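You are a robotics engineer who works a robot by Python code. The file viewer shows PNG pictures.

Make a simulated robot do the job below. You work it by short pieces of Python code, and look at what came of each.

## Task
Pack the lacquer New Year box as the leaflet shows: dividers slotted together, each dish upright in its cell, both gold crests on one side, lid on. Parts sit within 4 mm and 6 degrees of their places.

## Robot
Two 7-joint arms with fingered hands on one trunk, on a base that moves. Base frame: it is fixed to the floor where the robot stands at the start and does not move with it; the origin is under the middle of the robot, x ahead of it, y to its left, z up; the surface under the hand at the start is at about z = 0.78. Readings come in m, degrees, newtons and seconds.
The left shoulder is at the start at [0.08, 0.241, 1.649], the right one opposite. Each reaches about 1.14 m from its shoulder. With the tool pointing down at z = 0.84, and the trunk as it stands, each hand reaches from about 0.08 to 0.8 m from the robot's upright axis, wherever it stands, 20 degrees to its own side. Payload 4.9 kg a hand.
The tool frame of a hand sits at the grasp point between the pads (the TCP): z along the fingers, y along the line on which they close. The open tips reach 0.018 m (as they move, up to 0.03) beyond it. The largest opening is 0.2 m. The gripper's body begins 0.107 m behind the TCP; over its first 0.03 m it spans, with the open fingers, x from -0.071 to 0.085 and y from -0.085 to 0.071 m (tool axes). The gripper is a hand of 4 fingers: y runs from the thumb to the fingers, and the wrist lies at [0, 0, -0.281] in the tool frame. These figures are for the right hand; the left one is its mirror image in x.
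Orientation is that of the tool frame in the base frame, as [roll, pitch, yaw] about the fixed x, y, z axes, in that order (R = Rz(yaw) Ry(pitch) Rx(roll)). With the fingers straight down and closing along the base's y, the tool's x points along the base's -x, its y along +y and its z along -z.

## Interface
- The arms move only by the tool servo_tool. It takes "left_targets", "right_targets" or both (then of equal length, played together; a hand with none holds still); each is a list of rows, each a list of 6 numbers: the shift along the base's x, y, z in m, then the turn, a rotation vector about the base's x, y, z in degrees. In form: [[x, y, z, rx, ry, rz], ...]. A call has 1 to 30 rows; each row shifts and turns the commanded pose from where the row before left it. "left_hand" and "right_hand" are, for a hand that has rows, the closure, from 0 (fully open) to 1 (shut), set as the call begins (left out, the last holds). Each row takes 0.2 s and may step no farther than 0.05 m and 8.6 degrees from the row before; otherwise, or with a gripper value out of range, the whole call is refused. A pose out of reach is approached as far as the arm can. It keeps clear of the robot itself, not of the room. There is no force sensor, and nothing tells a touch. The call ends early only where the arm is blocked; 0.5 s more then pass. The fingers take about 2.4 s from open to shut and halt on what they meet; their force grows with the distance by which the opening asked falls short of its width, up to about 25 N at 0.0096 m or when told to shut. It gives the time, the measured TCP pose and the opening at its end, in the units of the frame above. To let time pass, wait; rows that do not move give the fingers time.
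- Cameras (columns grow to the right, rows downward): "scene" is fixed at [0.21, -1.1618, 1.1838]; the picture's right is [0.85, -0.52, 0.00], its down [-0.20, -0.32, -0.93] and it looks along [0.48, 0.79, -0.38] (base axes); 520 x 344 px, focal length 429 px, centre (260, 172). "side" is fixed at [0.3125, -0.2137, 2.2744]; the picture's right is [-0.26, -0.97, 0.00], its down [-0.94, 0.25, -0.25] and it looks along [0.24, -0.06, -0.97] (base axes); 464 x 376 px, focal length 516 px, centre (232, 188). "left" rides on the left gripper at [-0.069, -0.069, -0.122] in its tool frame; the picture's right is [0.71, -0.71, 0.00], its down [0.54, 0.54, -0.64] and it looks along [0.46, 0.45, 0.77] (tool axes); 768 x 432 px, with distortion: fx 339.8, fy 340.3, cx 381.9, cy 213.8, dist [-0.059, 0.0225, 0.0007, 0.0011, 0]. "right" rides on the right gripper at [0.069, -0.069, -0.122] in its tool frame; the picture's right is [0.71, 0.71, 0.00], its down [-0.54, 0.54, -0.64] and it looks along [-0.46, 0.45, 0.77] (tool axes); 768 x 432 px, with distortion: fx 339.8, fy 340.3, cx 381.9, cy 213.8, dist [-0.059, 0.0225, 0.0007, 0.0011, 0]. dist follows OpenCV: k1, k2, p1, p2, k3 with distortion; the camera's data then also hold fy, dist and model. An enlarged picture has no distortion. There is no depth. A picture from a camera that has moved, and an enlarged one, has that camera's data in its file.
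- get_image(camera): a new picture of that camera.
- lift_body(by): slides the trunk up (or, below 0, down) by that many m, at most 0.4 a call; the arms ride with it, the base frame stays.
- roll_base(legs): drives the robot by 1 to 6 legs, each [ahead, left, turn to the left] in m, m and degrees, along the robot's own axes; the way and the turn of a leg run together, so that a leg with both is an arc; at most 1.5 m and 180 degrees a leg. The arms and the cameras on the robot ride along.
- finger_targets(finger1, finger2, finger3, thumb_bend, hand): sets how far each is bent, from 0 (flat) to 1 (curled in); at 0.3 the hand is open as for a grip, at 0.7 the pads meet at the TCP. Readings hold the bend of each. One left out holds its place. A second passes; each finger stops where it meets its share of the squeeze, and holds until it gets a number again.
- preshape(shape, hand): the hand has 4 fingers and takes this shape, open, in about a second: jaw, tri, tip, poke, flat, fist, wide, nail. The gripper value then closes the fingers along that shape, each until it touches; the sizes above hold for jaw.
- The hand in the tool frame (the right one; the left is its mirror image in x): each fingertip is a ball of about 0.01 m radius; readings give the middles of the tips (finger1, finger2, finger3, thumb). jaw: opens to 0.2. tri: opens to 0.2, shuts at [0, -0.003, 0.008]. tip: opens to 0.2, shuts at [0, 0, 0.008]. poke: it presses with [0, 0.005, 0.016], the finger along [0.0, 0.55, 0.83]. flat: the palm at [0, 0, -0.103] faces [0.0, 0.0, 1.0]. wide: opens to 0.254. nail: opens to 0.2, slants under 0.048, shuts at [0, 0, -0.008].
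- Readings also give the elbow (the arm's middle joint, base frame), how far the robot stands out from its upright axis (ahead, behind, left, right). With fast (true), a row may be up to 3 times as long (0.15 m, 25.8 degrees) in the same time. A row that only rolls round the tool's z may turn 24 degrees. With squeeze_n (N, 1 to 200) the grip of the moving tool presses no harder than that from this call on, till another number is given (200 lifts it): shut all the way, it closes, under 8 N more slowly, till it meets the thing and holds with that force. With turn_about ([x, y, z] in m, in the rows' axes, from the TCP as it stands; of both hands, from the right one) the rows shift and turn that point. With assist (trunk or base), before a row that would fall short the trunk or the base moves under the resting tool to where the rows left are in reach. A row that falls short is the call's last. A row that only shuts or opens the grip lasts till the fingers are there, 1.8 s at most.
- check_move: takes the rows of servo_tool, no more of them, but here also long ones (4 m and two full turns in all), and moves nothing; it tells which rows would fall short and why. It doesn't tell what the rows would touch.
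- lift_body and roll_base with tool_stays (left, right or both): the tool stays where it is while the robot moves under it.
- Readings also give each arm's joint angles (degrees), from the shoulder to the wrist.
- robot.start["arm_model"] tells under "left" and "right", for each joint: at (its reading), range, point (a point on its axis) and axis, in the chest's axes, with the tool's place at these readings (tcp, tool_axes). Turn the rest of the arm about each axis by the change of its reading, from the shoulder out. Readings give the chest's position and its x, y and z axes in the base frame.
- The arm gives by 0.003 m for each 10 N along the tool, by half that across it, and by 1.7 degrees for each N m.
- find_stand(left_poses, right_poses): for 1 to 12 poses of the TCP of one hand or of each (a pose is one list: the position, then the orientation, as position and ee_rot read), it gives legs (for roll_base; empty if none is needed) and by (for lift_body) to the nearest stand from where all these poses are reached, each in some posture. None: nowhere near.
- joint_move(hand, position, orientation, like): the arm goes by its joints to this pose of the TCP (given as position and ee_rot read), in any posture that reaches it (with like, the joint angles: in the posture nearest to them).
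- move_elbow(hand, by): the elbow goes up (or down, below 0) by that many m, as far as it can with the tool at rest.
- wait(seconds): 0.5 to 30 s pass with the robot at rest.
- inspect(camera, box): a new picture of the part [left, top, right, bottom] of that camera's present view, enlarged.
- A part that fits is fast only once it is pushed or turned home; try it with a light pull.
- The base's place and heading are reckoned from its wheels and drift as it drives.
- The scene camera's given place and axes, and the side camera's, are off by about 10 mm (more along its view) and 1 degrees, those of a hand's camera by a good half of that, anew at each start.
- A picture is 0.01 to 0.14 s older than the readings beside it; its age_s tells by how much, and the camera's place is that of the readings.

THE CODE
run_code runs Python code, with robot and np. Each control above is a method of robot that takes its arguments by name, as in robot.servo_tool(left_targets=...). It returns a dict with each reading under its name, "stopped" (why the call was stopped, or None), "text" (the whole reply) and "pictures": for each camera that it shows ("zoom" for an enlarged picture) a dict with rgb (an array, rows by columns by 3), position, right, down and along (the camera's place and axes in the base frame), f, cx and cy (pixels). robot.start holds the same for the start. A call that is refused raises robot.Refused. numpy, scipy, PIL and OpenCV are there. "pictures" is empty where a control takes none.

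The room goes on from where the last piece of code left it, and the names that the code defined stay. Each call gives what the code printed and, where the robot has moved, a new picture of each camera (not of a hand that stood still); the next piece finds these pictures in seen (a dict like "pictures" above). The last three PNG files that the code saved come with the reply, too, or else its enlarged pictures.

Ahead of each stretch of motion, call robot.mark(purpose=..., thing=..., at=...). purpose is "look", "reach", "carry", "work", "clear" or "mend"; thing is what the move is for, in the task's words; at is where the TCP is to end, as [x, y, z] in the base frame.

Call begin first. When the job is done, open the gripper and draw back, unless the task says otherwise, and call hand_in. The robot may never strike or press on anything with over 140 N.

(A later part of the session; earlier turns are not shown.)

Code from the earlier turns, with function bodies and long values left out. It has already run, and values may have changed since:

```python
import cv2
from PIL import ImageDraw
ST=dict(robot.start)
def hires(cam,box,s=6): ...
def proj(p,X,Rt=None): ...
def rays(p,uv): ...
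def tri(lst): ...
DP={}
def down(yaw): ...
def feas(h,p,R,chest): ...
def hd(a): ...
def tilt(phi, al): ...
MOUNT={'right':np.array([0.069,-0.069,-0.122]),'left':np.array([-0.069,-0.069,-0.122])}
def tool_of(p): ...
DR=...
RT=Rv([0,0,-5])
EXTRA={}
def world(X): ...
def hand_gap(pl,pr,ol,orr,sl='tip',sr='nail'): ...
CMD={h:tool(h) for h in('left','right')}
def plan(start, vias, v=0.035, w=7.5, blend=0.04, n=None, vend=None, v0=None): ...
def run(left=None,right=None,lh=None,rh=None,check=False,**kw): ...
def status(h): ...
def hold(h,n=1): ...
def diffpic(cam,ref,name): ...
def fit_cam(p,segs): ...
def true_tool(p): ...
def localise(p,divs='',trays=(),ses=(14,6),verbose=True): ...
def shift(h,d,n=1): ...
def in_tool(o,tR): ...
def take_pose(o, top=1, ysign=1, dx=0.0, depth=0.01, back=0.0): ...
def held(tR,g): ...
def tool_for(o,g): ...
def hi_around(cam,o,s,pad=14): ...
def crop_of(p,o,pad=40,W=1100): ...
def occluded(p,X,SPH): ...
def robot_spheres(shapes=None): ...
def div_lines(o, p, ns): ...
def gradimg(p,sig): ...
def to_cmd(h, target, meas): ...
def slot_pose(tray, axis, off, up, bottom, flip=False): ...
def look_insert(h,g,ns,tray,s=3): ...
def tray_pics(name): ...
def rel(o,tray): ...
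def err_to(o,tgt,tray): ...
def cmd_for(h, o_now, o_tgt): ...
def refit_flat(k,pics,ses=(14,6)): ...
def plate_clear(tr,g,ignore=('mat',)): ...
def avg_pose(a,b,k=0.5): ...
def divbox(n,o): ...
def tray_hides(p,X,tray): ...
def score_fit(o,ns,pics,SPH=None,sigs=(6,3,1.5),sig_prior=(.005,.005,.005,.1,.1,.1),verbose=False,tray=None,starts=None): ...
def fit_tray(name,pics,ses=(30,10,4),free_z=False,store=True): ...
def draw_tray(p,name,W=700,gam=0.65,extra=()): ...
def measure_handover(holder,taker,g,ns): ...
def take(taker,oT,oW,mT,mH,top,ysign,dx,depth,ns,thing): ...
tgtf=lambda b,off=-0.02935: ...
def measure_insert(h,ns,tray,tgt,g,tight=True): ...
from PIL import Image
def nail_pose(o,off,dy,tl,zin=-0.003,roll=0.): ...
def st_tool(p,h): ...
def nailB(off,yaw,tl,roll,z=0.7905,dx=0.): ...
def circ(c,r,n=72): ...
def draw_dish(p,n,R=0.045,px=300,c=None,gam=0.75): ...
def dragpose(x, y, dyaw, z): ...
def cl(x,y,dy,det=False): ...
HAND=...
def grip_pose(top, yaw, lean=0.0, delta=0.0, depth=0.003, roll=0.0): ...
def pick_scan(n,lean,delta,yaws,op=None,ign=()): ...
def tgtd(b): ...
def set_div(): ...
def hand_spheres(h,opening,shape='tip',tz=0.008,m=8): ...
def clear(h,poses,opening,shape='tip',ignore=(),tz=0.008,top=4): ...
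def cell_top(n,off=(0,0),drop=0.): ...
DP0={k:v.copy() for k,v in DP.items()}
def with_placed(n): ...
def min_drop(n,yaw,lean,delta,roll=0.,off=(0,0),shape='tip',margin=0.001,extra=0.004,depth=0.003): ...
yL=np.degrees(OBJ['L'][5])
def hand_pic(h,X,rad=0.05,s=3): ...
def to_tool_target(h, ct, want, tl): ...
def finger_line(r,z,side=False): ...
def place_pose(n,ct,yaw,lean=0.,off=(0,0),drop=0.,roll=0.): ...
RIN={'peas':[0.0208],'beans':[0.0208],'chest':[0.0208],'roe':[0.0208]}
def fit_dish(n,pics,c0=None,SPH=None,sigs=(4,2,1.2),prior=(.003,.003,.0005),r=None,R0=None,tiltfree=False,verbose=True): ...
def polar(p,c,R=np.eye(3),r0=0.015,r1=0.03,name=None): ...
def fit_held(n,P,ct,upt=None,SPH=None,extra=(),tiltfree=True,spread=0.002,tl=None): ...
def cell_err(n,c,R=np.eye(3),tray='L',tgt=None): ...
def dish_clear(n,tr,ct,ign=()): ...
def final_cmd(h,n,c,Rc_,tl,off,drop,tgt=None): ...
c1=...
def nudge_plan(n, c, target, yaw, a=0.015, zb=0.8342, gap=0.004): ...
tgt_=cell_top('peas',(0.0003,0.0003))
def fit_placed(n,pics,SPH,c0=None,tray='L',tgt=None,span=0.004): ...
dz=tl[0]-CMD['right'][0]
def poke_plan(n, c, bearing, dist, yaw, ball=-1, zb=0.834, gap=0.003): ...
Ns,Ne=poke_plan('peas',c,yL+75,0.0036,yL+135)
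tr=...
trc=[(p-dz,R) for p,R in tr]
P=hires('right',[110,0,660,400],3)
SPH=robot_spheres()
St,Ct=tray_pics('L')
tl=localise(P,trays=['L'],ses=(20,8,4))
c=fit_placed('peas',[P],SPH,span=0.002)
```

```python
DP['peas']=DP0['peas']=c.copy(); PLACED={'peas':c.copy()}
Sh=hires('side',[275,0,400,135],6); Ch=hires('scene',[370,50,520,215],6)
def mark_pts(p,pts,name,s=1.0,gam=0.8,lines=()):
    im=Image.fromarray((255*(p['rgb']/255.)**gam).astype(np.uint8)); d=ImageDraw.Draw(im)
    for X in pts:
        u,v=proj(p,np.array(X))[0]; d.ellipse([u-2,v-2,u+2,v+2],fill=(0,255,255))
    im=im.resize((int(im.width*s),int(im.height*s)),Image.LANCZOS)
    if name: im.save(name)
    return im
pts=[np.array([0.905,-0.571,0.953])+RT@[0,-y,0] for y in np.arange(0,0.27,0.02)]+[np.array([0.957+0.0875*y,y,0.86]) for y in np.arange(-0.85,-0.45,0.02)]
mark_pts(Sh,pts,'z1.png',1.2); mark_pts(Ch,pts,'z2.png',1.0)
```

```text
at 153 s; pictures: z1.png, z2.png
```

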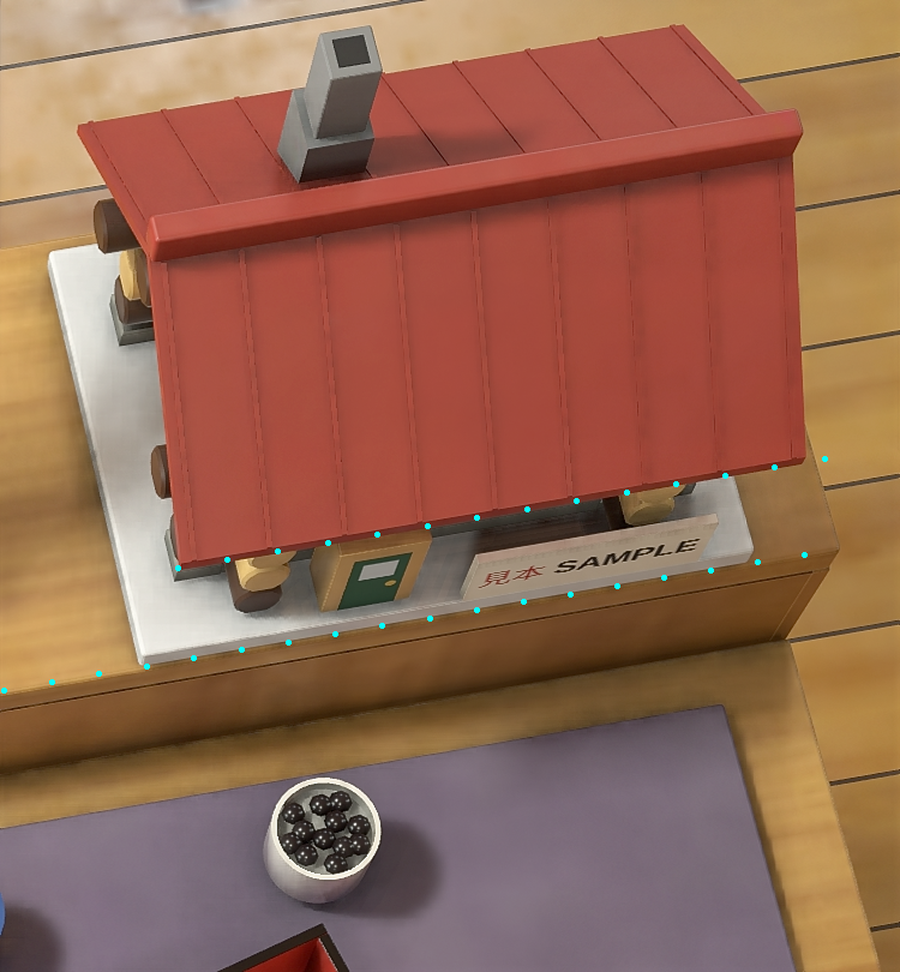

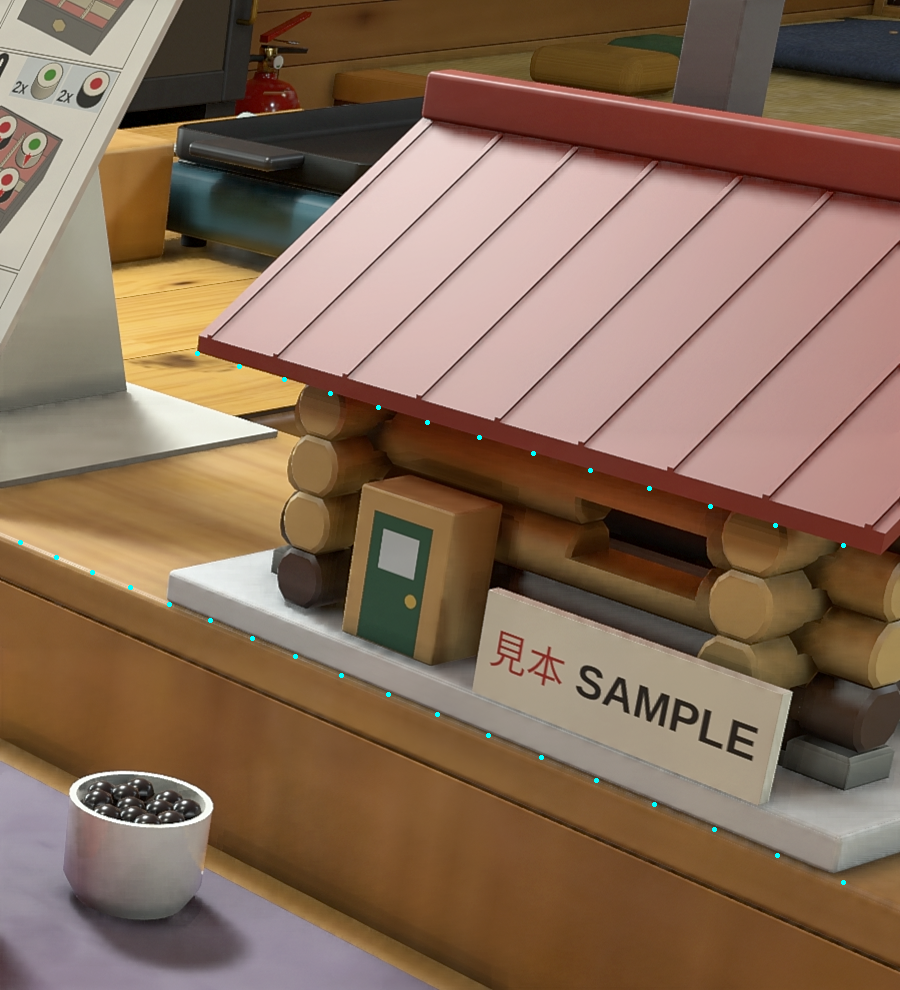

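```python
def tp(a,b): return tri([(Sh,np.array(a)/1.2),(Ch,np.array(b,float))])
for n,a,b in[('base FL top',(140,655),(170,573)),('base FR top',(752,555),(840,838)),('door TL',(315,548),(362,484)),('door TR',(405,535),(452,508)),('door BL',(331,611),(343,630)),('sign TL',(478,553),(490,592)),('sign TR',(718,516),(787,690)),('eave L',(180,560),(199,338)),('eave R',(805,458),(884,535))]:
    X=tp(a,b); print(n,X,'off ledge model',round((X[0]-(0.957+0.0875*X[1]))*1000,1))
def plane(p,a,b):
    t,d=rays(p,np.array([a,b],float)); n=np.cross(d[0],d[1]); return n/np.linalg.norm(n),t
for nm,(a1,b1),(a2,b2) in[('edge',((0,697),(830,558)),((0,553),(840,903))),('line',((0,708),(815,571)),((0,580),(840,936)))]:
    n1,t1=plane(Sh,np.array(a1)/1.2,np.array(b1)/1.2); n2,t2=plane(Ch,a2,b2)
    for y in(-0.55,-0.65,-0.8):
        X=np.linalg.solve(np.array([n1,n2,[0,1,0]]),[n1@t1,n2@t2,y]); print(nm,X,round((X[0]-(0.957+0.0875*X[1]))*1000,1))
```

```text
base FL top [ 0.9087 -0.5667  0.8704] off ledge model 1.3
base FR top [ 0.8848 -0.825   0.8712] off ledge model -0.1
door TL [ 0.9142 -0.636   0.9204] off ledge model 12.9
door TR [ 0.9099 -0.6726  0.9221] off ledge model 11.8
door BL [ 0.9039 -0.6463  0.8745] off ledge model 3.5
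sign TL [ 0.8989 -0.7014  0.9055] off ledge model 3.3
sign TR [ 0.8894 -0.801   0.907 ] off ledge model 2.5
eave L [ 0.9053 -0.5711  0.9586] off ledge model -1.7
eave R [ 0.8826 -0.8204  0.959 ] off ledge model -2.7
edge [ 0.9094 -0.55    0.8525] 0.5
edge [ 0.9001 -0.65    0.8532] 0.0
edge [ 0.8863 -0.8     0.8542] -0.7
line [ 0.909  -0.55    0.8422] 0.1
line [ 0.8996 -0.65    0.8433] -0.5
line [ 0.8855 -0.8     0.8451] -1.5
at 153 s; pictures: none, as the robot has not moved
```

```python
def ledge_box(front,y0,y1,z0,z1,depth=0.1):
    y=(y0+y1)/2; return (np.array([0.957+0.0875*y,y,(z0+z1)/2])+RT@[front+depth/2,0,0],RT,np.array([depth/2,abs(y1-y0)/2,(z1-z0)/2]))
EXTRA['hbase']=ledge_box(0.0005,-0.825,-0.566,0.85,0.871); EXTRA['door']=ledge_box(0.004,-0.675,-0.636,0.87,0.922); EXTRA['sign']=ledge_box(0.0025,-0.802,-0.70,0.87,0.907); EXTRA['logs']=ledge_box(0.012,-0.80,-0.60,0.87,0.95)
out=[]
for yaw in(-30,-25,-20,10,14,17,20,23):
  for lean in(-4,0,4):
    for roll in(0,3,5,7):
      for dl in(0.010,-0.010):
        dep=0.003+0.031*np.sin(np.radians(roll))
        G=grip_pose(DP['beans'],yaw,lean,dl,dep,roll); path=[(G[0]-G[1][:,2]*z,G[1]) for z in(0,0.015,0.03)]
        cl_=clear('right',path,0.051,'tip',ignore=('beans',),top=3); out.append((cl_[0][1],yaw,lean,roll,dl,cl_))
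out.sort(key=lambda a:-a[0]+0.4*a[3])
for a in out[:14]: print(a[1:])
chest=np.array(ST['chest position']); G=grip_pose(DP['beans'],17,0,0.01,0.006,5); print(feas('right',*G,chest)[:2])
Lq=hand_pic('left',DP['yellow'],0.12,3); SPH=robot_spheres()
for n in('yellow','roe','pink'):
    c=fit_dish(n,[Lq] if n!='pink' else [hand_pic('left',DP[n],0.04,4)],SPH=SPH,sigs=(6,3,1.5))
for y in range(-85,-45,5):
    G=grip_pose(DP['yellow'],y,0,0,0.003); print(y,clear('left',[(G[0]+[0,0,z],G[1]) for z in(0,0.02,0.04)],0.052,'tip',ignore=('yellow',),top=2),clear('left',[(G[0]+[0,0,0.004],G[1])],0.04,'tipin',ignore=('yellow',),top=1))
```

```text
(17, -4, 7, 0.01, [('hbase', 5.6, 'f1', 0), ('U', 8.9, 'f0', 2), ('ledge', 10.5, 'f1', 0)])
(20, 0, 5, 0.01, [('hbase', 3.5, 'f1', 0), ('U', 4.1, 'f0', 1), ('ledge', 4.7, 'f2', 0)])
(17, 0, 7, 0.01, [('hbase', 4.3, 'f1', 0), ('ledge', 9.3, 'f1', 0), ('U', 10.6, 'f0', 1)])
(20, 4, 7, 0.01, [('hbase', 4.2, 'f1', 0), ('U', 4.9, 'f0', 0), ('ledge', 4.9, 'f2', 0)])
(20, -4, 3, 0.01, [('hbase', 2.5, 'f1', 0), ('U', 4.9, 'f0', 2), ('ledge', 4.9, 'f2', 0)])
(14, -4, 7, 0.01, [('hbase', 4.1, 'f1', 0), ('U', 8.1, 'f3', 2), ('ledge', 8.9, 'f1', 0)])
(17, -4, 5, 0.01, [('hbase', 3.2, 'f1', 0), ('ledge', 8.4, 'f1', 0), ('U', 10.2, 'f3', 2)])
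(20, -4, 5, 0.01, [('U', 2.9, 'f0', 2), ('hbase', 4.9, 'f1', 0), ('ledge', 5.4, 'f2', 0)])
(14, 0, 7, 0.01, [('hbase', 2.9, 'f1', 0), ('ledge', 7.9, 'f1', 0), ('U', 10.3, 'f3', 1)])
(17, 4, 7, 0.01, [('hbase', 2.9, 'f1', 0), ('ledge', 8.0, 'f1', 0), ('logs', 10.4, 'f1', 0)])
(20, 0, 7, 0.01, [('U', 2.9, 'f0', 1), ('ledge', 5.3, 'f2', 0), ('hbase', 5.8, 'f1', 0)])
(17, 0, 5, 0.01, [('hbase', 2.0, 'f1', 0), ('ledge', 7.3, 'f1', 0), ('logs', 10.1, 'f1', 0)])
(20, 0, 3, 0.01, [('hbase', 1.1, 'f1', 0), ('ledge', 4.2, 'f2', 0), ('U', 5.2, 'f0', 1)])
(20, 4, 5, 0.01, [('hbase', 1.9, 'f1', 0), ('ledge', 4.4, 'f2', 0), ('U', 5.6, 'f0', 0)])
(np.float64(37.72678079873399), array([ 16.3315,  31.7719,  11.5424,  49.4791,  -2.6923, -77.2732, -42.8441]))
yellow fit [0.8691 0.0959 0.8254] moved [ 1.9  0.8  1.4  0.  -0. ] vis [90]
roe fit [0.8903 0.1607 0.8225] moved [ 3.   0.2 -1.5 -0.  -0. ] vis [90]
pink fit [ 0.8181 -0.0328  0.8242] moved [ 2.9 -0.1  0.2  0.  -0. ] vis [90]
-85 [('roe', 0.0, 'f3', 0), ('lid', 17.6, 'f2', 0)] [('roe', 5.0, 'f3', 0)]
-80 [('roe', 2.6, 'f3', 0), ('lid', 15.7, 'f3', 0)] [('roe', 7.0, 'f3', 0)]
-75 [('roe', 5.5, 'f3', 0), ('lid', 13.1, 'f3', 0)] [('lid', 7.1, 'f2', 0)]
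-70 [('roe', 8.7, 'f3', 0), ('lid', 10.6, 'f3', 0)] [('lid', 7.1, 'f2', 0)]
-65 [('lid', 8.3, 'f3', 0), ('roe', 12.0, 'f3', 0)] [('lid', 7.1, 'f2', 0)]
-60 [('lid', 6.3, 'f3', 0), ('roe', 15.4, 'f3', 0)] [('lid', 7.1, 'f2', 0)]
-55 [('lid', 4.5, 'f3', 0), ('roe', 18.9, 'f3', 0)] [('lid', 7.1, 'f2', 0)]
-50 [('lid', 3.1, 'f3', 0), ('mat', 22.2, 'f1', 0)] [('lid', 7.1, 'f2', 0)]
at 153 s; pictures: 1498_zoom.png, 1502_zoom.png, 1503_zoom.png
```

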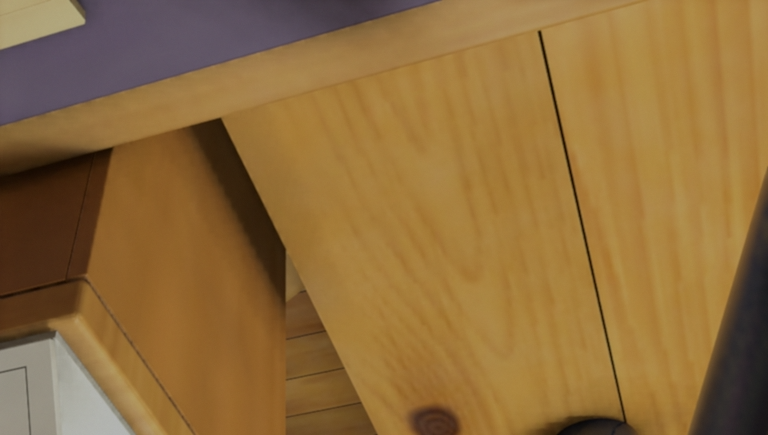

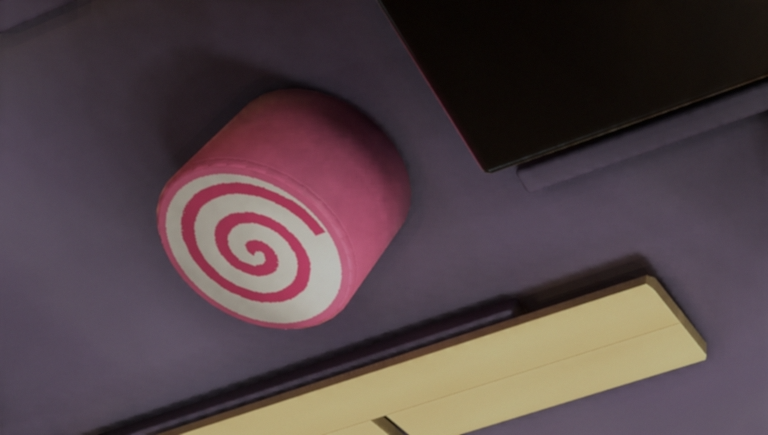

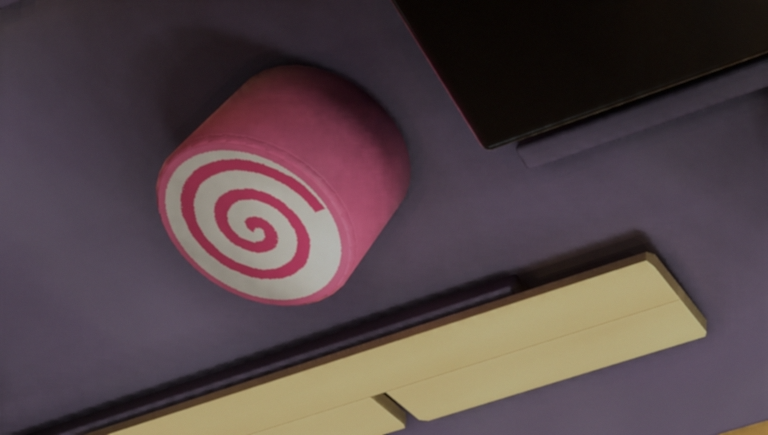

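```python
def bean_grip(c,back=0.):
    G=grip_pose(c,19,-2,0.010,0.003+0.031*np.sin(np.radians(5)),5); return G[0]-hd(19)*0.002-G[1][:,2]*back,G[1]
GB=bean_grip(DP['beans']); HB=bean_grip(DP['beans'],0.055); HB=(HB[0]-hd(0)*0.012,HB[1])
p0,R0c=CMD['right']
trR=plan(CMD['right'],[(p0+[0.001,0.003,0.06],R0c),(np.array([0.74,-0.55,0.915]),HB[1]),HB],v=0.045,w=8,blend=0.03)
DP['yellow']=DP0['yellow']=np.array([0.8685,0.0955,0.824]); DP['roe']=DP0['roe']=np.array([0.889,0.1605,0.824]); DP['pink']=DP0['pink']=np.array([0.816,-0.0328,0.824])
GY=grip_pose(DP['yellow'],-68,0,0,0.0035); HY=(GY[0]+[0,0,0.035],GY[1])
trL=plan(CMD['left'],[HY],n=12); trL=[CMD['left']]*(len(trR)-12)+trL
print(len(trR),clear('right',trR[1:],0.0,'tipin'),clear('right',[HB],0.051,'tip'),clear('left',trL,0.052,'tip'),clear('left',trL[:len(trR)-6],0.2,'tip'))
print(min(hand_gap(a,b,0.2,0.0,'tip','tipin')[0] for a,b in zip(trL,trR)))
robot.mark(purpose='reach',thing='yellow rolled omelette and black beans',at=GY[0].tolist())
run(left=trL,right=trR,lh=0.74,squeeze_n=20)
P=hand_pic('left',DP['yellow'],0.05,4); SPH=robot_spheres(); tl=tool_of(P)
c=fit_dish('yellow',[P],SPH=SPH); print((c-tl[0])@tl[1])
def polar(p,c,R=np.eye(3),r0=0.012,r1=0.033,name=None,rs=(0.023,0.0208)):
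    a=np.linspace(0,2*np.pi,900); rr=np.linspace(r1,r0,170)
    X=c+(rr[:,None,None]*np.c_[np.cos(a),np.sin(a),0*a][None])@R.T
    uv=proj(p,X.reshape(-1,3)).reshape(170,900,2).astype(np.float32)-.5
    im=Image.fromarray((255*(cv2.remap(p['rgb'],uv[...,0],uv[...,1],cv2.INTER_CUBIC)/255.)**0.8).astype(np.uint8)); d=ImageDraw.Draw(im)
    for r_ in rs:
        y=(r1-r_)/(r1-r0)*169
        for x in range(0,900,12): d.line([x,y,x+2,y],fill=(0,255,255))
    return im
polar(P,c,rs=(0.021,)).save('z2.png'); draw_dish(P,'yellow',c=c,px=500).save('z1.png')
```

```text
20 [('U', 9.6, 'f0', 18), ('L', 23.5, 'f1', 0), ('peas', 30.8, 'f3', 0), ('in2', 35.0, 'f3', 0)] [('U', 18.2, 'f3', 0), ('house', 20.6, 'f1', 0), ('sign', 27.9, 'f2', 0), ('logs', 31.2, 'f1', 0)] [('yellow', 24.1, 'f1', 19), ('roe', 28.5, 'f3', 19), ('lid', 38.7, 'f3', 19), ('div_e', 55.6, 'f1', 19)] [('ledge', 53.2, 'f1', 13), ('leaflet', 55.6, 'f1', 13), ('lid', 66.7, 'f3', 13), ('roe', 74.9, 'f3', 13)]
116.7
left t=158.2 [0.8663 0.0935 0.8632] err mm [-2.2 -2.  -0.3] deg [ 0.11 -0.02 -0.08] open 0.0521 q [4.5, 32.2, -9.7, 54.9, 5.1, -86.3, -64.6] chest z 1.5689
   tips [[-0.146, -0.0005, -0.0145], [-0.0004, 0.0362, 0.0077], [0.1463, -0.0005, -0.0129], [-0.0001, -0.0352, 0.0078]] [0.0, 0.6, 0.0, 0.6]
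right t=158.2 [ 0.8079 -0.6213  0.8824] err mm [-0.2 -0.3  1.4] deg [ 0.11 -0.08  0.18] open 0.0003 q [7.0, 26.6, 24.0, 68.1, -7.9, -87.6, -48.4] chest z 1.5689
   tips [[0.1293, 0.0004, -0.0001], [0.0003, 0.0061, 0.0088], [-0.1151, -0.0002, 0.0065], [0.0009, -0.0064, 0.0075]] [0.16, 0.71, 0.26, 0.7]
yellow fit [0.8684 0.094  0.8239] moved [-0.1 -1.5 -0.1  0.   0. ] vis [74]
[0.0021 0.0003 0.0392]
at 158 s; pictures: scene, right, left, side, z2.png, z1.png
```

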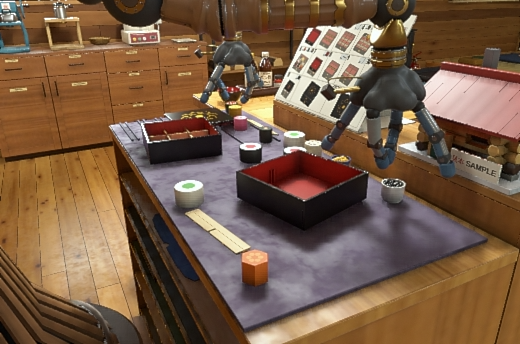

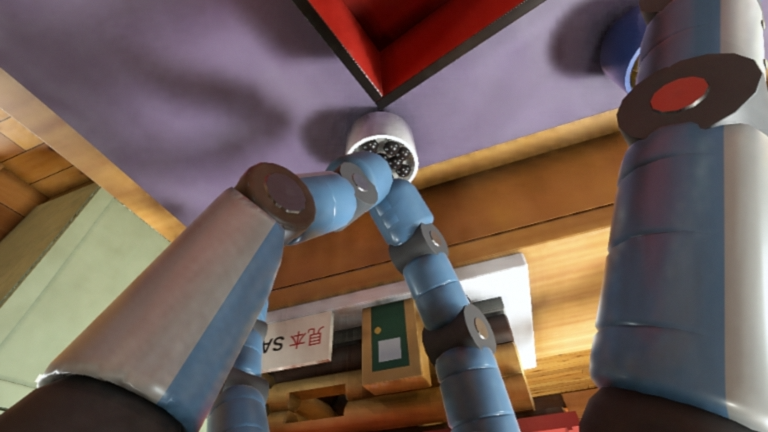

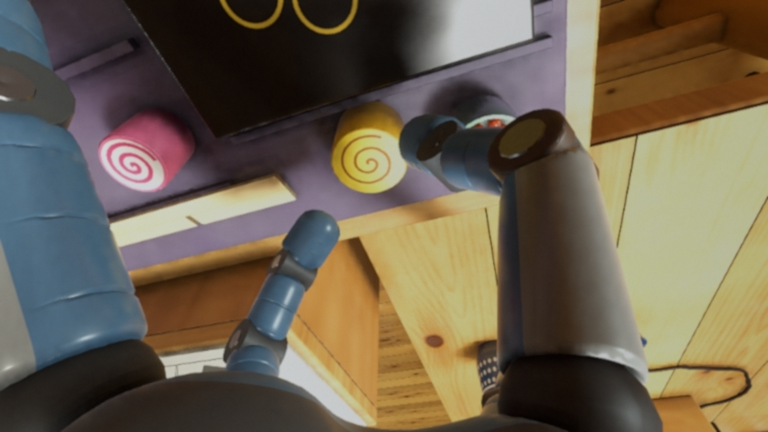

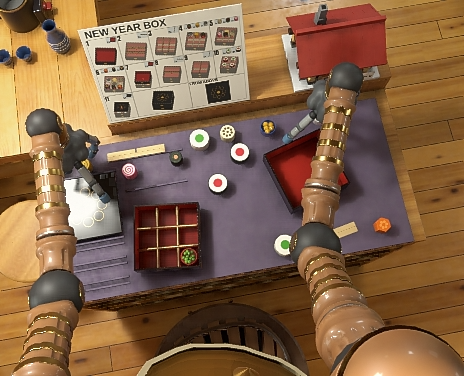

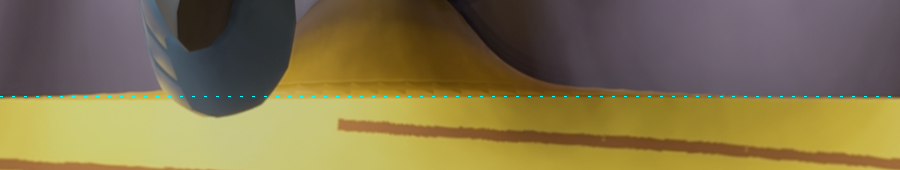

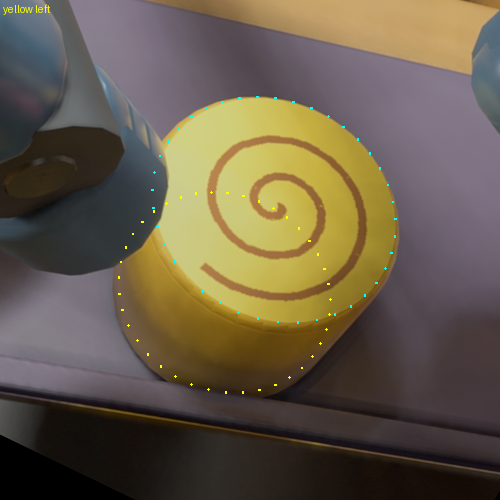

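```python
DR['yellow']=0.022; RTOP={'yellow':0.021}
def grab(h,n,ct,want,tl,sq=10,v=0.014,cl=None,opening=None):
    tg=to_tool_target(h,ct,want,tl); kw={h[0]+'h':1-opening/0.2} if opening else {}
    run(**{h:plan(CMD[h],[tg],v=v,vend=0.002)},**kw)
    P=hand_pic(h,DP[n],0.06,4); SPH=robot_spheres(); tl=tool_of(P)
    c=fit_dish(n,[P],c0=tl[0]+tl[1]@want,SPH=SPH,prior=(.002,.002,.001),r=RTOP.get(n)); ct=(c-tl[0])@tl[1]; print('in tool',(ct*1000).round(1))
    draw_dish(P,n,c=c,px=500,R=0.055).save('z1.png')
    if np.abs(ct-want).max()<0.002:
        run(**{h:hold(h),h[0]+'h':cl or 1-(2*DR[n]-0.016)/0.2},squeeze_n=sq); return ct
    print('NOT CLOSED')
want=np.array([0,0,0.0045])
ct=grab('left','yellow',(c-tl[0])@tl[1],want,tl)
def best_place(n,ct,yaws,leans=(0,),off=(0,0),margin=0.8,extra=0.004,roll=0.,show=6):
    h=HAND[n]; out=[]; r=np.sqrt((DR[n]+0.01)**2-ct[0]**2)-0.01
    for y in yaws:
        for ln in leans:
            for dr in np.arange(0.002,0.032,0.001):
                PP=place_pose(n,ct,y,ln,off,dr,roll); a=clear(h,[PP],2*r+extra,'tip',ignore=(n,),top=2); 
                if a[0][1]>=margin:
                    b=clear(h,[PP],2*r-0.003,'tipin',ignore=(n,),top=1); out.append((round(dr*1000),round(y,1),ln,a,b)); break
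    out.sort(key=lambda a:(a[0],-min(a[4][0][1],2),-a[3][0][1]))
    for o in out[:show]: print(o)
    return out
out=best_place('yellow',ct,yL+np.array([-26,-23,-20,-17,17,20,23]))
```

```text
left t=159.4 [0.8701 0.0963 0.8281] err mm [-0.4  0.3 -0.6] deg [ 0.   -0.07 -0.04] open 0.0521 q [4.0, 34.2, -9.7, 46.5, 5.4, -80.0, -65.0] chest z 1.5689
   tips [[-0.146, -0.0005, -0.0145], [-0.0004, 0.0362, 0.0077], [0.1463, -0.0005, -0.0129], [-0.0001, -0.0352, 0.0078]] [0.0, 0.6, 0.0, 0.6]
yellow fit [0.8695 0.095  0.8241] moved [-0.6 -1.3  0.5 -0.   0. ] vis [90]
in tool [-1.1  1.   4. ]
left t=160.5 [0.87   0.0964 0.8279] err mm [-0.6  0.4 -0.8] deg [-0.   -0.09 -0.03] open 0.0424 q [4.0, 34.1, -9.7, 46.6, 5.4, -80.0, -65.0] chest z 1.5689
   tips [[-0.1329, 0.0001, -0.0036], [0.0004, 0.0293, 0.0067], [0.1318, 0.0, -0.0027], [0.0007, -0.0286, 0.0071]] [0.14, 0.63, 0.15, 0.62]
(12, np.float64(-35.2), 0, [('peas', 1.1, 'f3', 0), ('L', 2.3, 'f1', 0)], [('peas', 2.8, 'f3', 0)])
(13, np.float64(-32.2), 0, [('peas', 0.9, 'f3', 0), ('L', 3.8, 'f0', 0)], [('peas', 2.6, 'f3', 0)])
(13, np.float64(10.8), 0, [('peas', 0.8, 'f3', 0), ('L', 1.7, 'f3', 0)], [('peas', 2.4, 'f3', 0)])
(14, np.float64(-29.2), 0, [('peas', 1.1, 'f3', 0), ('L', 2.8, 'f0', 0)], [('peas', 2.6, 'f3', 0)])
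(14, np.float64(7.8), 0, [('peas', 1.0, 'f3', 0), ('L', 3.9, 'f3', 0)], [('peas', 2.4, 'f3', 0)])
(14, np.float64(-38.2), 0, [('L', 0.8, 'f1', 0), ('peas', 3.6, 'f3', 0)], [('L', 2.1, 'f1', 0)])
at 160 s; pictures: scene, left, side, z1.png
```

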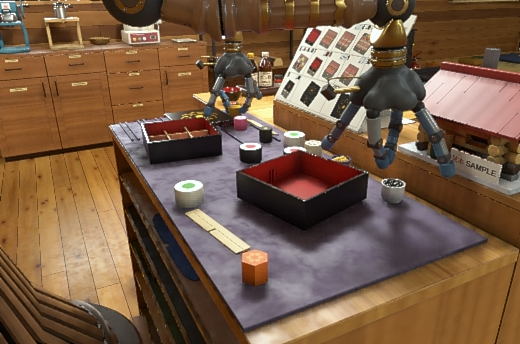

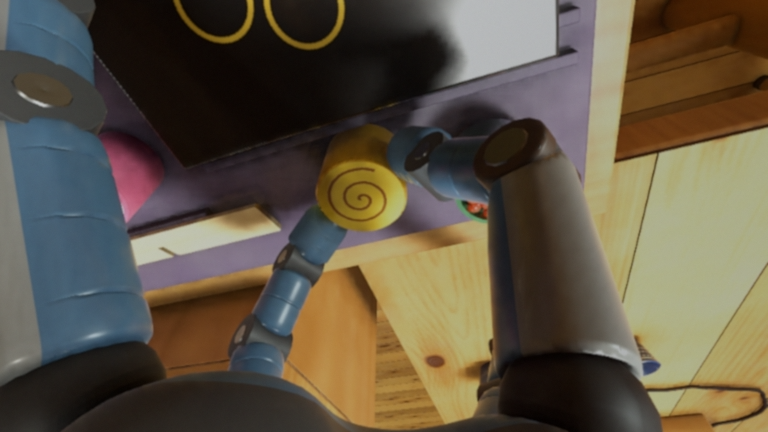

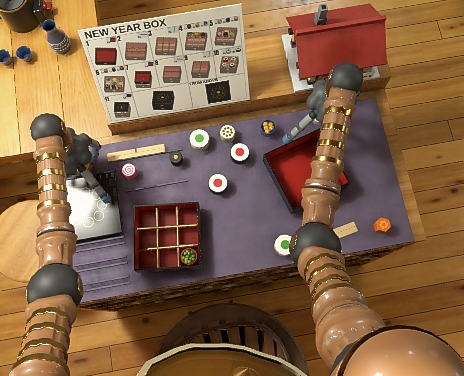

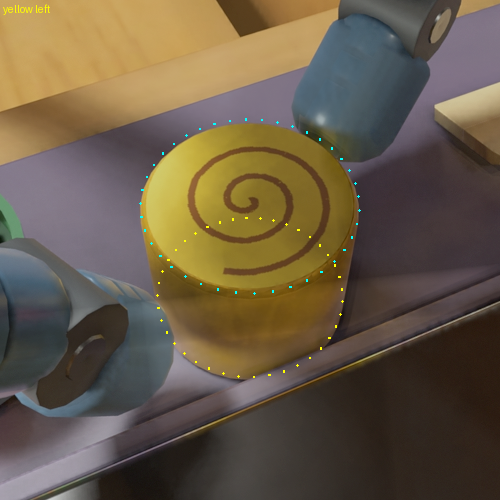

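```python
def carry(h,n,ct,yaw,drop,lean=0.,roll=0.,off=(0,0),zc=0.905,pre=(),other=None,dzc=0.,go=True,tgt=None,**kw):
    R=tilt(yaw+90,lean)@tilt(yaw,roll)@down(yaw); top=cell_top(n,off,drop) if tgt is None else tgt+[0,0,drop]; PP=(top-R@ct-[0,0,dzc],R); p0,R0c=CMD[h]
    v0=list(pre) or [(np.r_[p0[:2],zc],R0c)]
    tr=plan(CMD[h],v0+[(np.r_[PP[0][:2],zc],R),PP],v=0.04,w=7.5,blend=0.02)
    print(len(tr),clear(h,tr,2*DR[n]-0.006,'tipin',ignore=(n,)),dish_clear(n,tr,ct))
    oh='left' if h=='right' else 'right'; ot=other or [CMD[oh]]; ot=ot+[ot[-1]]*(len(tr)-len(ot)); tr=tr+[tr[-1]]*(len(ot)-len(tr))
    print('hands',min(hand_gap(*((a,b) if h=='left' else (b,a)),0.05,0.05,'tip','tip')[0] for a,b in zip(tr,ot)))
    if go:
        robot.mark(purpose='carry',thing=NAME[n],at=(PP[0]-[0,0,0.008]).tolist())
        run(**{h:tr},**({oh:other} if other else {}),**kw)
    return tr
NAME={'peas':'peas','yellow':'yellow rolled omelette','beans':'black beans','lotus':'lotus root','roe':'roe','pink':'pink fish cake','carrot':'carrot','kelp':'kelp roll','chest':'chestnuts','R1':'red roll','R2':'red roll','G1':'green roll','G2':'green roll'}
def look_held(h,n,ct,upt=None,tray='L',tgt=None):
    P=hires(h,[110,0,660,400],3); SPH=robot_spheres(); tl=localise(P,trays=[tray],ses=(20,8,4))
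    keep=DR[n]; DR[n]=RTOP.get(n,keep)
    c,Rc_,ct,upt=fit_held(n,P,ct,upt,SPH); rs=[DR[n]]+RIN.get(n,[]); DR[n]=keep; cell_err(n,c,Rc_,tray,tgt)
    draw_tray(P,tray,W=800).save('z1.png'); polar(P,c,Rc_,rs=rs).save('z2.png'); return c,Rc_,ct,upt,tl
def look_placed(h,n,tray='L',span=0.003,tgt=None,c0=None):
    P=hires(h,[110,0,660,400],3); SPH=robot_spheres(); St,Ct=tray_pics(tray); fit_tray(tray,[St,Ct])
    if tray=='L': set_div()
    tl=localise(P,trays=[tray],ses=(20,8,4)); keep=DR[n]; DR[n]=RTOP.get(n,keep)
    c=fit_placed(n,[P],SPH,c0=c0,tray=tray,tgt=tgt,span=span); rs=[DR[n]]+RIN.get(n,[]); DR[n]=keep
    draw_tray(P,tray,W=800).save('z1.png'); polar(P,c,rs=rs).save('z2.png'); DP[n]=c.copy(); DP0[n]=c.copy(); return c,tl
ct[1]=0
tr=carry('left','yellow',ct,-35,0.021)
c,Rc_,ct,upt,tl=look_held('left','yellow',ct)
```

```text
16 [('L', 6.0, 'f1', 15), ('peas', 10.6, 'f3', 15), ('in4', 12.1, 'f1', 15), ('in3', 12.2, 'f3', 15)] [(5.8, 'in3', 14), (5.8, 'in4', 15), (6.1, 'in2', 14)]
hands 291.0
left t=164.1 [ 0.5781 -0.1548  0.8549] err mm [-1.2 -0.9  1.2] deg [0.01 0.28 0.12] open 0.0424 q [-16.4, 1.8, -16.8, 95.8, 0.6, -97.6, -1.6] chest z 1.5686
   tips [[-0.1149, 0.0003, 0.0066], [0.0004, 0.0293, 0.0067], [0.1147, -0.0001, 0.0062], [0.0007, -0.0286, 0.0071]] [0.26, 0.63, 0.26, 0.62]
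dl [-1.   0.9 -0.2] [0.02 0.03 0.06] n 3 res 0.03 0.1
yellow in tool [-1.8 -0.5  1. ] up [-0.008  0.016 -1.   ] scores [-496, -499, -491]
yellow top off [-3.  -0.8 25. ] bottom off [-3.6 -0.4 25. ]
at 164 s; pictures: scene, left, side, z1.png, z2.png
```

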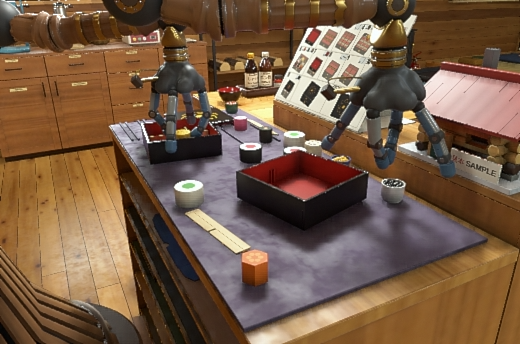

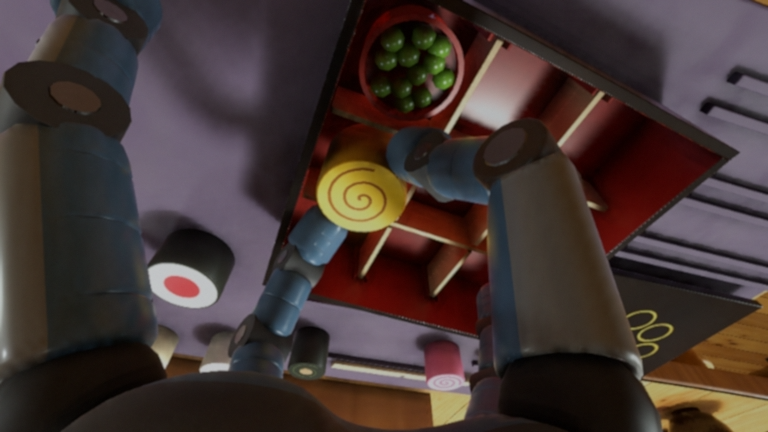

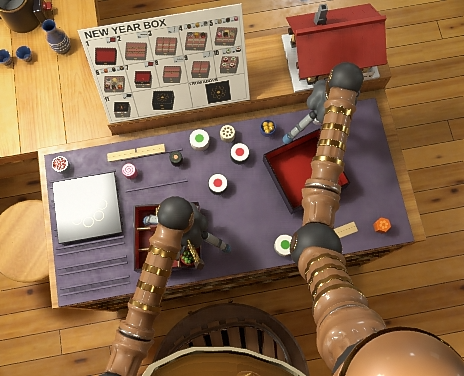

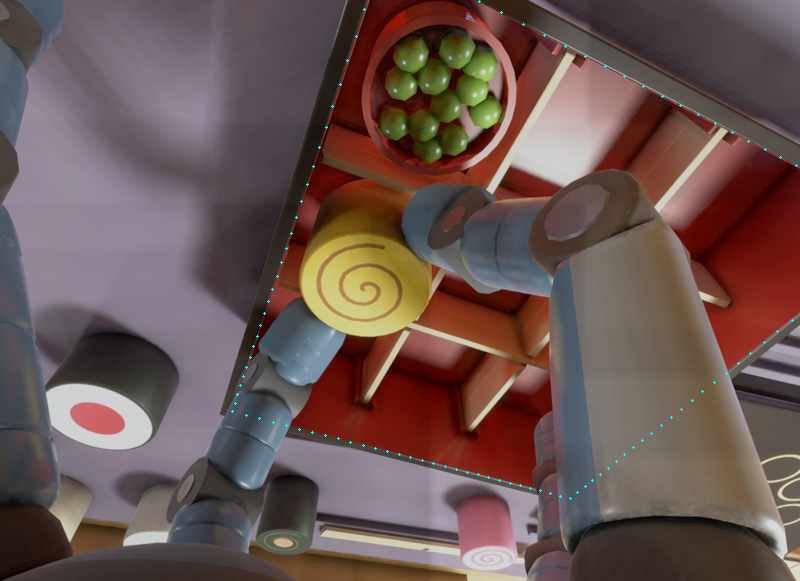

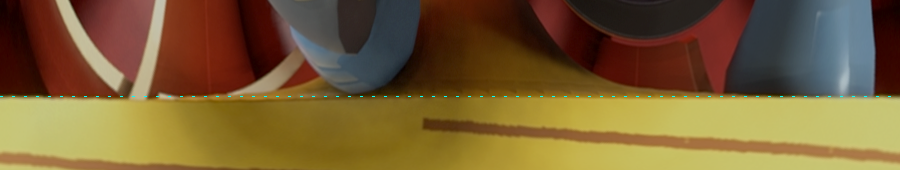

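```python
def rescale(h,ct,tl,zprior=0.004,sz=0.001,sy=0.0006):
    cam=np.array(MOUNT[h]); d=ct-cam; tp=np.array(ST[h+'_fingertips']); y0=(tp[1,1]+tp[3,1])/2
    k=((y0-ct[1])*d[1]/sy**2+(zprior-ct[2])*d[2]/sz**2)/(d[1]**2/sy**2+d[2]**2/sz**2); ct=ct+k*d; print('rescaled',(ct*1000).round(1),round(k,4)); return ct,tl[0]+tl[1]@ct
def set_down(h,n,c,Rc_,tl,off=(0,0),margin=0.8,extra=0.004,go=True,dmin=0.002,tgt=None,ct=None):
    r=DR[n] if ct is None else np.sqrt((DR[n]+0.01)**2-ct[0]**2)-0.01
    for dr in np.arange(dmin,0.032,0.0005):
        cm,tp=final_cmd(h,n,c,Rc_,tl,off,dr,None if tgt is None else tgt+[0,0,dr]); a=clear(h,[tp],2*r+extra,'tip',ignore=(n,),top=2); b=clear(h,[tp],2*r-0.005,'tipin',ignore=(n,),top=2)
        if a[0][1]>=margin and b[0][1]>=margin: break
    print('drop',round(dr*1000,1),a,b,'move',((cm[0]-CMD[h][0])*1000).round(1))
    if go:
        p0,R0c=CMD[h]; d=cm[0]-p0
        run(**{h:plan(CMD[h],[(p0+[d[0],d[1],d[2]*0.35],R0c),cm],v=0.006,blend=0.002,vend=0.0015)})
        run(**{h:hold(h),h[0]+'h':1-(2*r+extra)/0.2})
ct,c=rescale('left',ct,tl); cell_err('yellow',c,Rc_)
set_down('left','yellow',c,np.eye(3),tl)
c,tl=look_placed('left','yellow')
```

```text
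rescaled [-0.5  0.8  3.3] 0.0186
yellow top off [-1.3 -0.2 22.7] bottom off [-1.9  0.3 22.7]
drop 13.0 [('peas', 1.0, 'f3', 0), ('L', 2.0, 'f1', 0)] [('peas', 3.2, 'f3', 0), ('L', 3.3, 'f1', 0)] move [ 1.3 -0.1 -9.7]
left t=164.9 [ 0.5775 -0.1546  0.8458] err mm [-3.1 -0.6  1.7] deg [0.04 0.27 0.09] open 0.0424 q [-16.4, 1.9, -16.8, 94.4, 0.7, -96.2, -1.6] chest z 1.5686
   tips [[-0.1149, 0.0003, 0.0066], [0.0004, 0.0293, 0.0067], [0.1147, -0.0001, 0.0062], [0.0007, -0.0286, 0.0071]] [0.26, 0.63, 0.26, 0.62]
left t=166.2 [ 0.5775 -0.1545  0.8461] err mm [-3.1 -0.5  2. ] deg [0.03 0.26 0.1 ] open 0.0489 q [-16.4, 1.9, -16.8, 94.4, 0.7, -96.3, -1.7] chest z 1.5686
   tips [[-0.1373, 0.0004, -0.0059], [0.0, 0.0332, 0.0076], [0.1406, -0.0003, -0.0083], [0.0005, -0.033, 0.008]] [0.12, 0.61, 0.0, 0.6]
tray L [ 0.5912 -0.097   0.8457] moved mm [ 0.06  0.08 -0.01] deg -0.02 [('si+x', 0.7), ('si-x', 0.7), ('si+y', 0.1), ('sc+x', 0.1), ('sc-y', 0.7), ('sc-x', 0.2), ('sc+y', 0.6)]
dl [ 0.8  0.7 -0.5] [-0.01  0.01  0.06] n 3 res 0.21 0.4
yellow top off [2.2 4.8 1.7] bottom off [2.2 4.8 1.7]
at 166 s; pictures: scene, left, side, z1.png, z2.png
```

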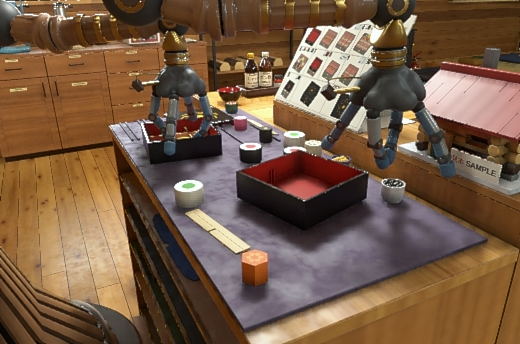

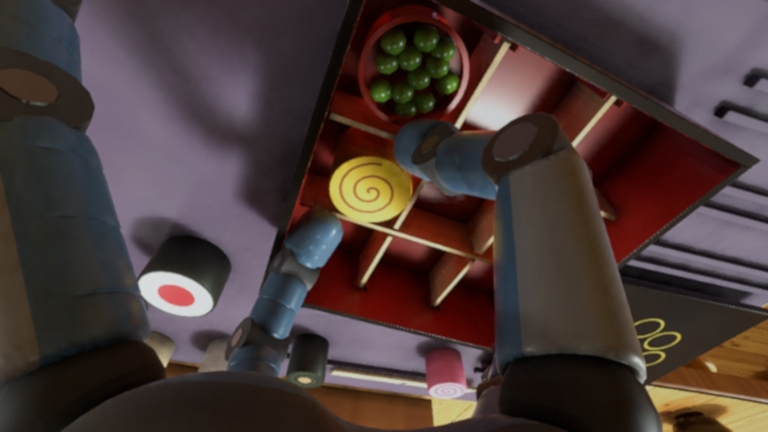

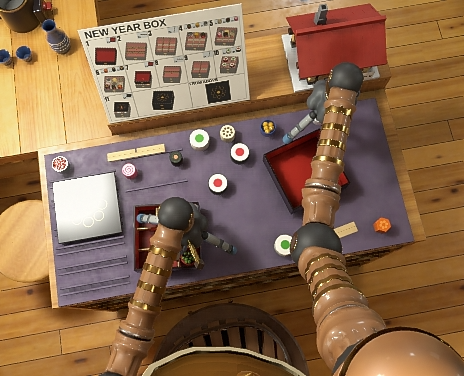

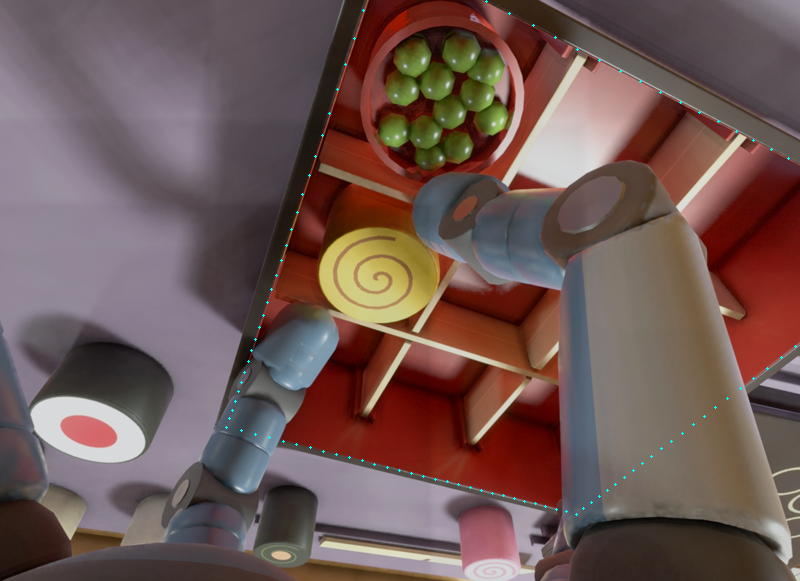

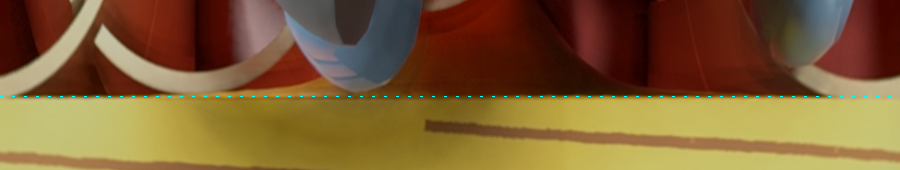

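```python
RTOP['yellow']=0.0214
c,tl=look_placed('left','yellow',c0=c,span=0.001)
def push_plan(h,n,c,tl,tgt=None,yaw=None,zb=None,gap=0.003,short=0.0003,show=True):
    # shut pinch (balls at +-7 mm along tool y) pushes the dish from c to its place
    tgt=cell_top(n) if tgt is None else tgt; R=CMD[h][1] if yaw is None else down(yaw); zb=zb or 0.8342
    u=tgt-c; u[2]=0; L_=np.linalg.norm(u); u/=L_; rho=DR[n]+np.sqrt(0.01**2-max(0,zb-tgt[2])**2)
    y=R[:,1].copy(); y[2]=0; y/=np.linalg.norm(y); s=y@u
    if abs(s)<0.2:   # both balls
        n_=u-y*s; n_/=np.linalg.norm(n_); o=-n_*np.sqrt(rho**2-0.007**2)
    else: o=-u*rho-y*np.sign(s)*0.007
    zo=R[:,2]*0.008; S=np.r_[(c+o-u*gap)[:2],zb]-zo; E=np.r_[(tgt+o-u*short)[:2],zb]-zo
    zt=max(tl[0][2],S[2]+0.007)
    tr=plan((tl[0],CMD[h][1]),[(np.r_[S[:2],max(S[2]+0.007,(zt+S[2]+0.007)/2)],R),(S,R),(E,R)],v=0.009,blend=0.003,vend=0.001)
    if show: print('push',round(L_*1000,1),'s',round(s,2),len(tr),clear(h,tr,-0.006,'tipin',ignore=(n,),top=4),clear(h,tr[:-3],-0.006,'tipin',top=2),clear(h,tr[:2],0.04,'tip',top=2))
    return tr
def push(h,n,tr,tl,tray='L',tgt=None):
    dz=tl[0]-CMD[h][0]; robot.mark(purpose='work',thing=NAME[n],at=tr[-1][0].tolist())
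    run(**{h:[(p-dz,R) for p,R in tr],h[0]+'h':1.0},squeeze_n=20)
    return look_placed(h,n,tray,span=0.002,tgt=tgt)
tr=push_plan('left','yellow',c,tl); print([p.round(4).tolist() for p,R in tr])
```

```text
tray L [ 0.5912 -0.097   0.8457] moved mm [-0.02  0.01 -0.01] deg 0.03 [('si+x', 0.6), ('si-x', 0.8), ('si+y', 0.2), ('sc+x', 0.6), ('sc-y', 0.8), ('sc-x', 0.4), ('sc+y', 0.6)]
dl [ 0.8  0.7 -0.5] [-0.02  0.01  0.09] n 3 res 0.19 0.4
yellow top off [2.8 5.3 0.5] bottom off [2.8 5.3 0.5]
push 6.0 s -0.09 7 [('L', -8.3, 'f0', 4), ('in2', 0.6, 'f1', 5), ('in4', 3.0, 'f1', 5), ('in3', 15.9, 'f3', 0)] [('L', -2.1, 'f0', 3), ('yellow', -1.8, 'f1', 0)] [('L', -0.6, 'f0', 1), ('yellow', 0.5, 'f1', 0)]
[[0.5826, -0.1481, 0.8462], [0.5875, -0.1418, 0.847], [0.5923, -0.1355, 0.8478], [0.5972, -0.1292, 0.8485], [0.6014, -0.1237, 0.8469], [0.5986, -0.1271, 0.8422], [0.5958, -0.1303, 0.8422]]
at 166 s; pictures: z1.png, z2.png
```

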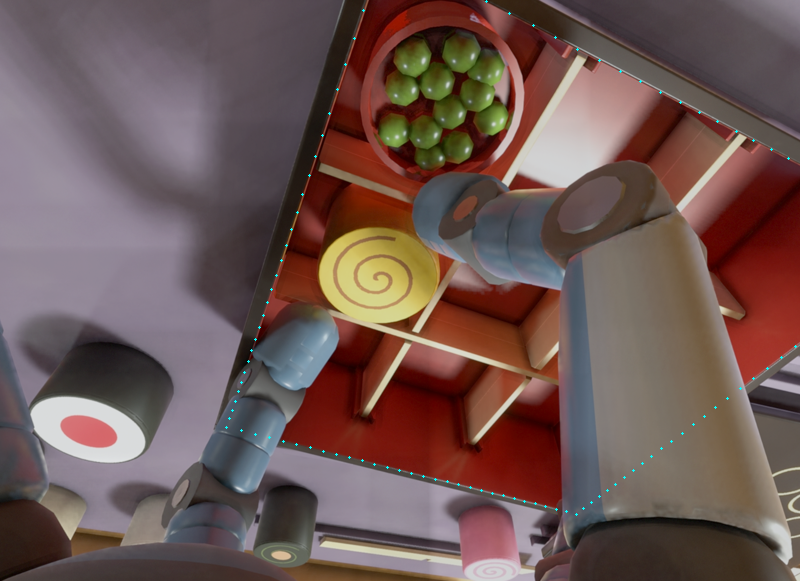

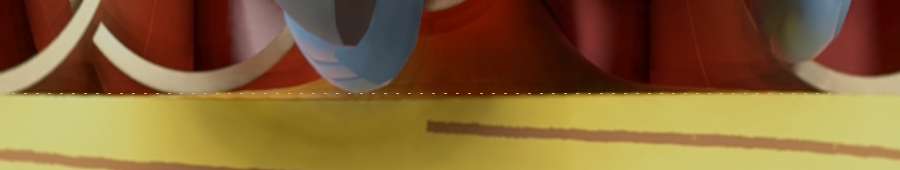

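```python
def yaw_of(R): return np.degrees(np.arctan2(R[1,1],R[0,1]))
def push_path(h,n,c,tl,R,tgt=None,zb=0.8342,gap=0.003,short=0.0003):
    tgt=cell_top(n) if tgt is None else tgt
    u=tgt-c; u[2]=0; L_=np.linalg.norm(u); u/=L_; rho=DR[n]+np.sqrt(0.01**2-max(0,zb-tgt[2])**2)
    y=R[:,1].copy(); y[2]=0; y/=np.linalg.norm(y); s=y@u
    if abs(s)<0.2: n_=u-y*s; n_/=np.linalg.norm(n_); o=-n_*np.sqrt(rho**2-0.007**2)
    else: o=-u*rho-y*np.sign(s)*0.007
    zo=R[:,2]*0.008; S=np.r_[(c+o-u*gap)[:2],zb]-zo; E=np.r_[(tgt+o-u*short)[:2],zb]-zo
    zt=max(tl[0][2],c[2]+0.008+0.0145); up=(np.r_[tl[0][:2],zt],CMD[h][1]); first=[up] if zt>tl[0][2]+0.001 else []
    tr=first+plan(up,[(np.r_[S[:2],S[2]+0.008],R),(S,R),(E,R)],v=0.011,w=4,blend=0.004,vend=0.001)
    return tr,S,E,s,L_
def push_search(h,n,c,tl,dyaws=(0,-10,10,-20,20),leans=(0,-4,4,-8,8,-12,12,-15,15),need=2.5,show=4,**kw):
    y0=yaw_of(CMD[h][1]); out=[]; keep=DP[n].copy(); DP[n]=c
    for dy in dyaws:
        for ln in leans:
            R=tilt(y0+dy+90,ln)@down(y0+dy); tr,S,E,s,L_=push_path(h,n,c,tl,R,**kw)
            ign=(n,'in1','in2','in3','in4'); a=clear(h,tr[1:],-0.006,'tipin',ignore=ign,top=2); b=clear(h,tr,0.01,'tip',ignore=ign,top=2); d=clear(h,tr[1:],-0.006,'tipin',ignore=[k for k in world(np.zeros((1,3))) if k not in ign[1:]],top=1)
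            m=min(a[0][1],b[0][1],d[0][1]+2.5); out.append((min(m,need)-0.02*(abs(dy)+abs(ln)),dy,ln,round(s,2),a,b,d,tr))
    DP[n]=keep; out.sort(key=lambda a:-a[0]); print('push mm',round(L_*1000,1))
    for o in out[:show]: print(o[1:7],len(o[7]))
    return out[0][7]
tr=push_search('left','yellow',c,tl); print([p.round(4).tolist() for p,R in tr])
```

```text
push mm 6.0
(0, 12, np.float64(-0.09), [('L', 7.4, 'f0', 4), ('mat', 13.1, 'f2', 4)], [('L', 9.6, 'f1', 0), ('peas', 15.7, 'f3', 0)], [('in2', 0.6, 'f1', 4)]) 7
(0, 15, np.float64(-0.09), [('mat', 7.1, 'f2', 5), ('L', 13.0, 'f0', 4)], [('L', 9.6, 'f1', 0), ('mat', 14.8, 'f2', 6)], [('in2', 0.6, 'f3', 5)]) 7
(-10, 12, np.float64(0.08), [('L', 6.0, 'f0', 4), ('mat', 13.1, 'f2', 5)], [('L', 9.6, 'f1', 0), ('peas', 15.7, 'f3', 0)], [('in2', 0.6, 'f3', 5)]) 7
(10, 12, np.float64(-0.26), [('L', 5.3, 'f0', 4), ('mat', 13.1, 'f2', 5)], [('L', 9.6, 'f1', 0), ('peas', 15.7, 'f3', 0)], [('in2', 0.6, 'f1', 4)]) 7
[[0.5783, -0.1537, 0.8517], [0.5831, -0.1475, 0.8514], [0.589, -0.1399, 0.8509], [0.5949, -0.1323, 0.8505], [0.6003, -0.1253, 0.8481], [0.5975, -0.1285, 0.842], [0.5949, -0.1316, 0.842]]
at 166 s; pictures: none, as the robot has not moved
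```

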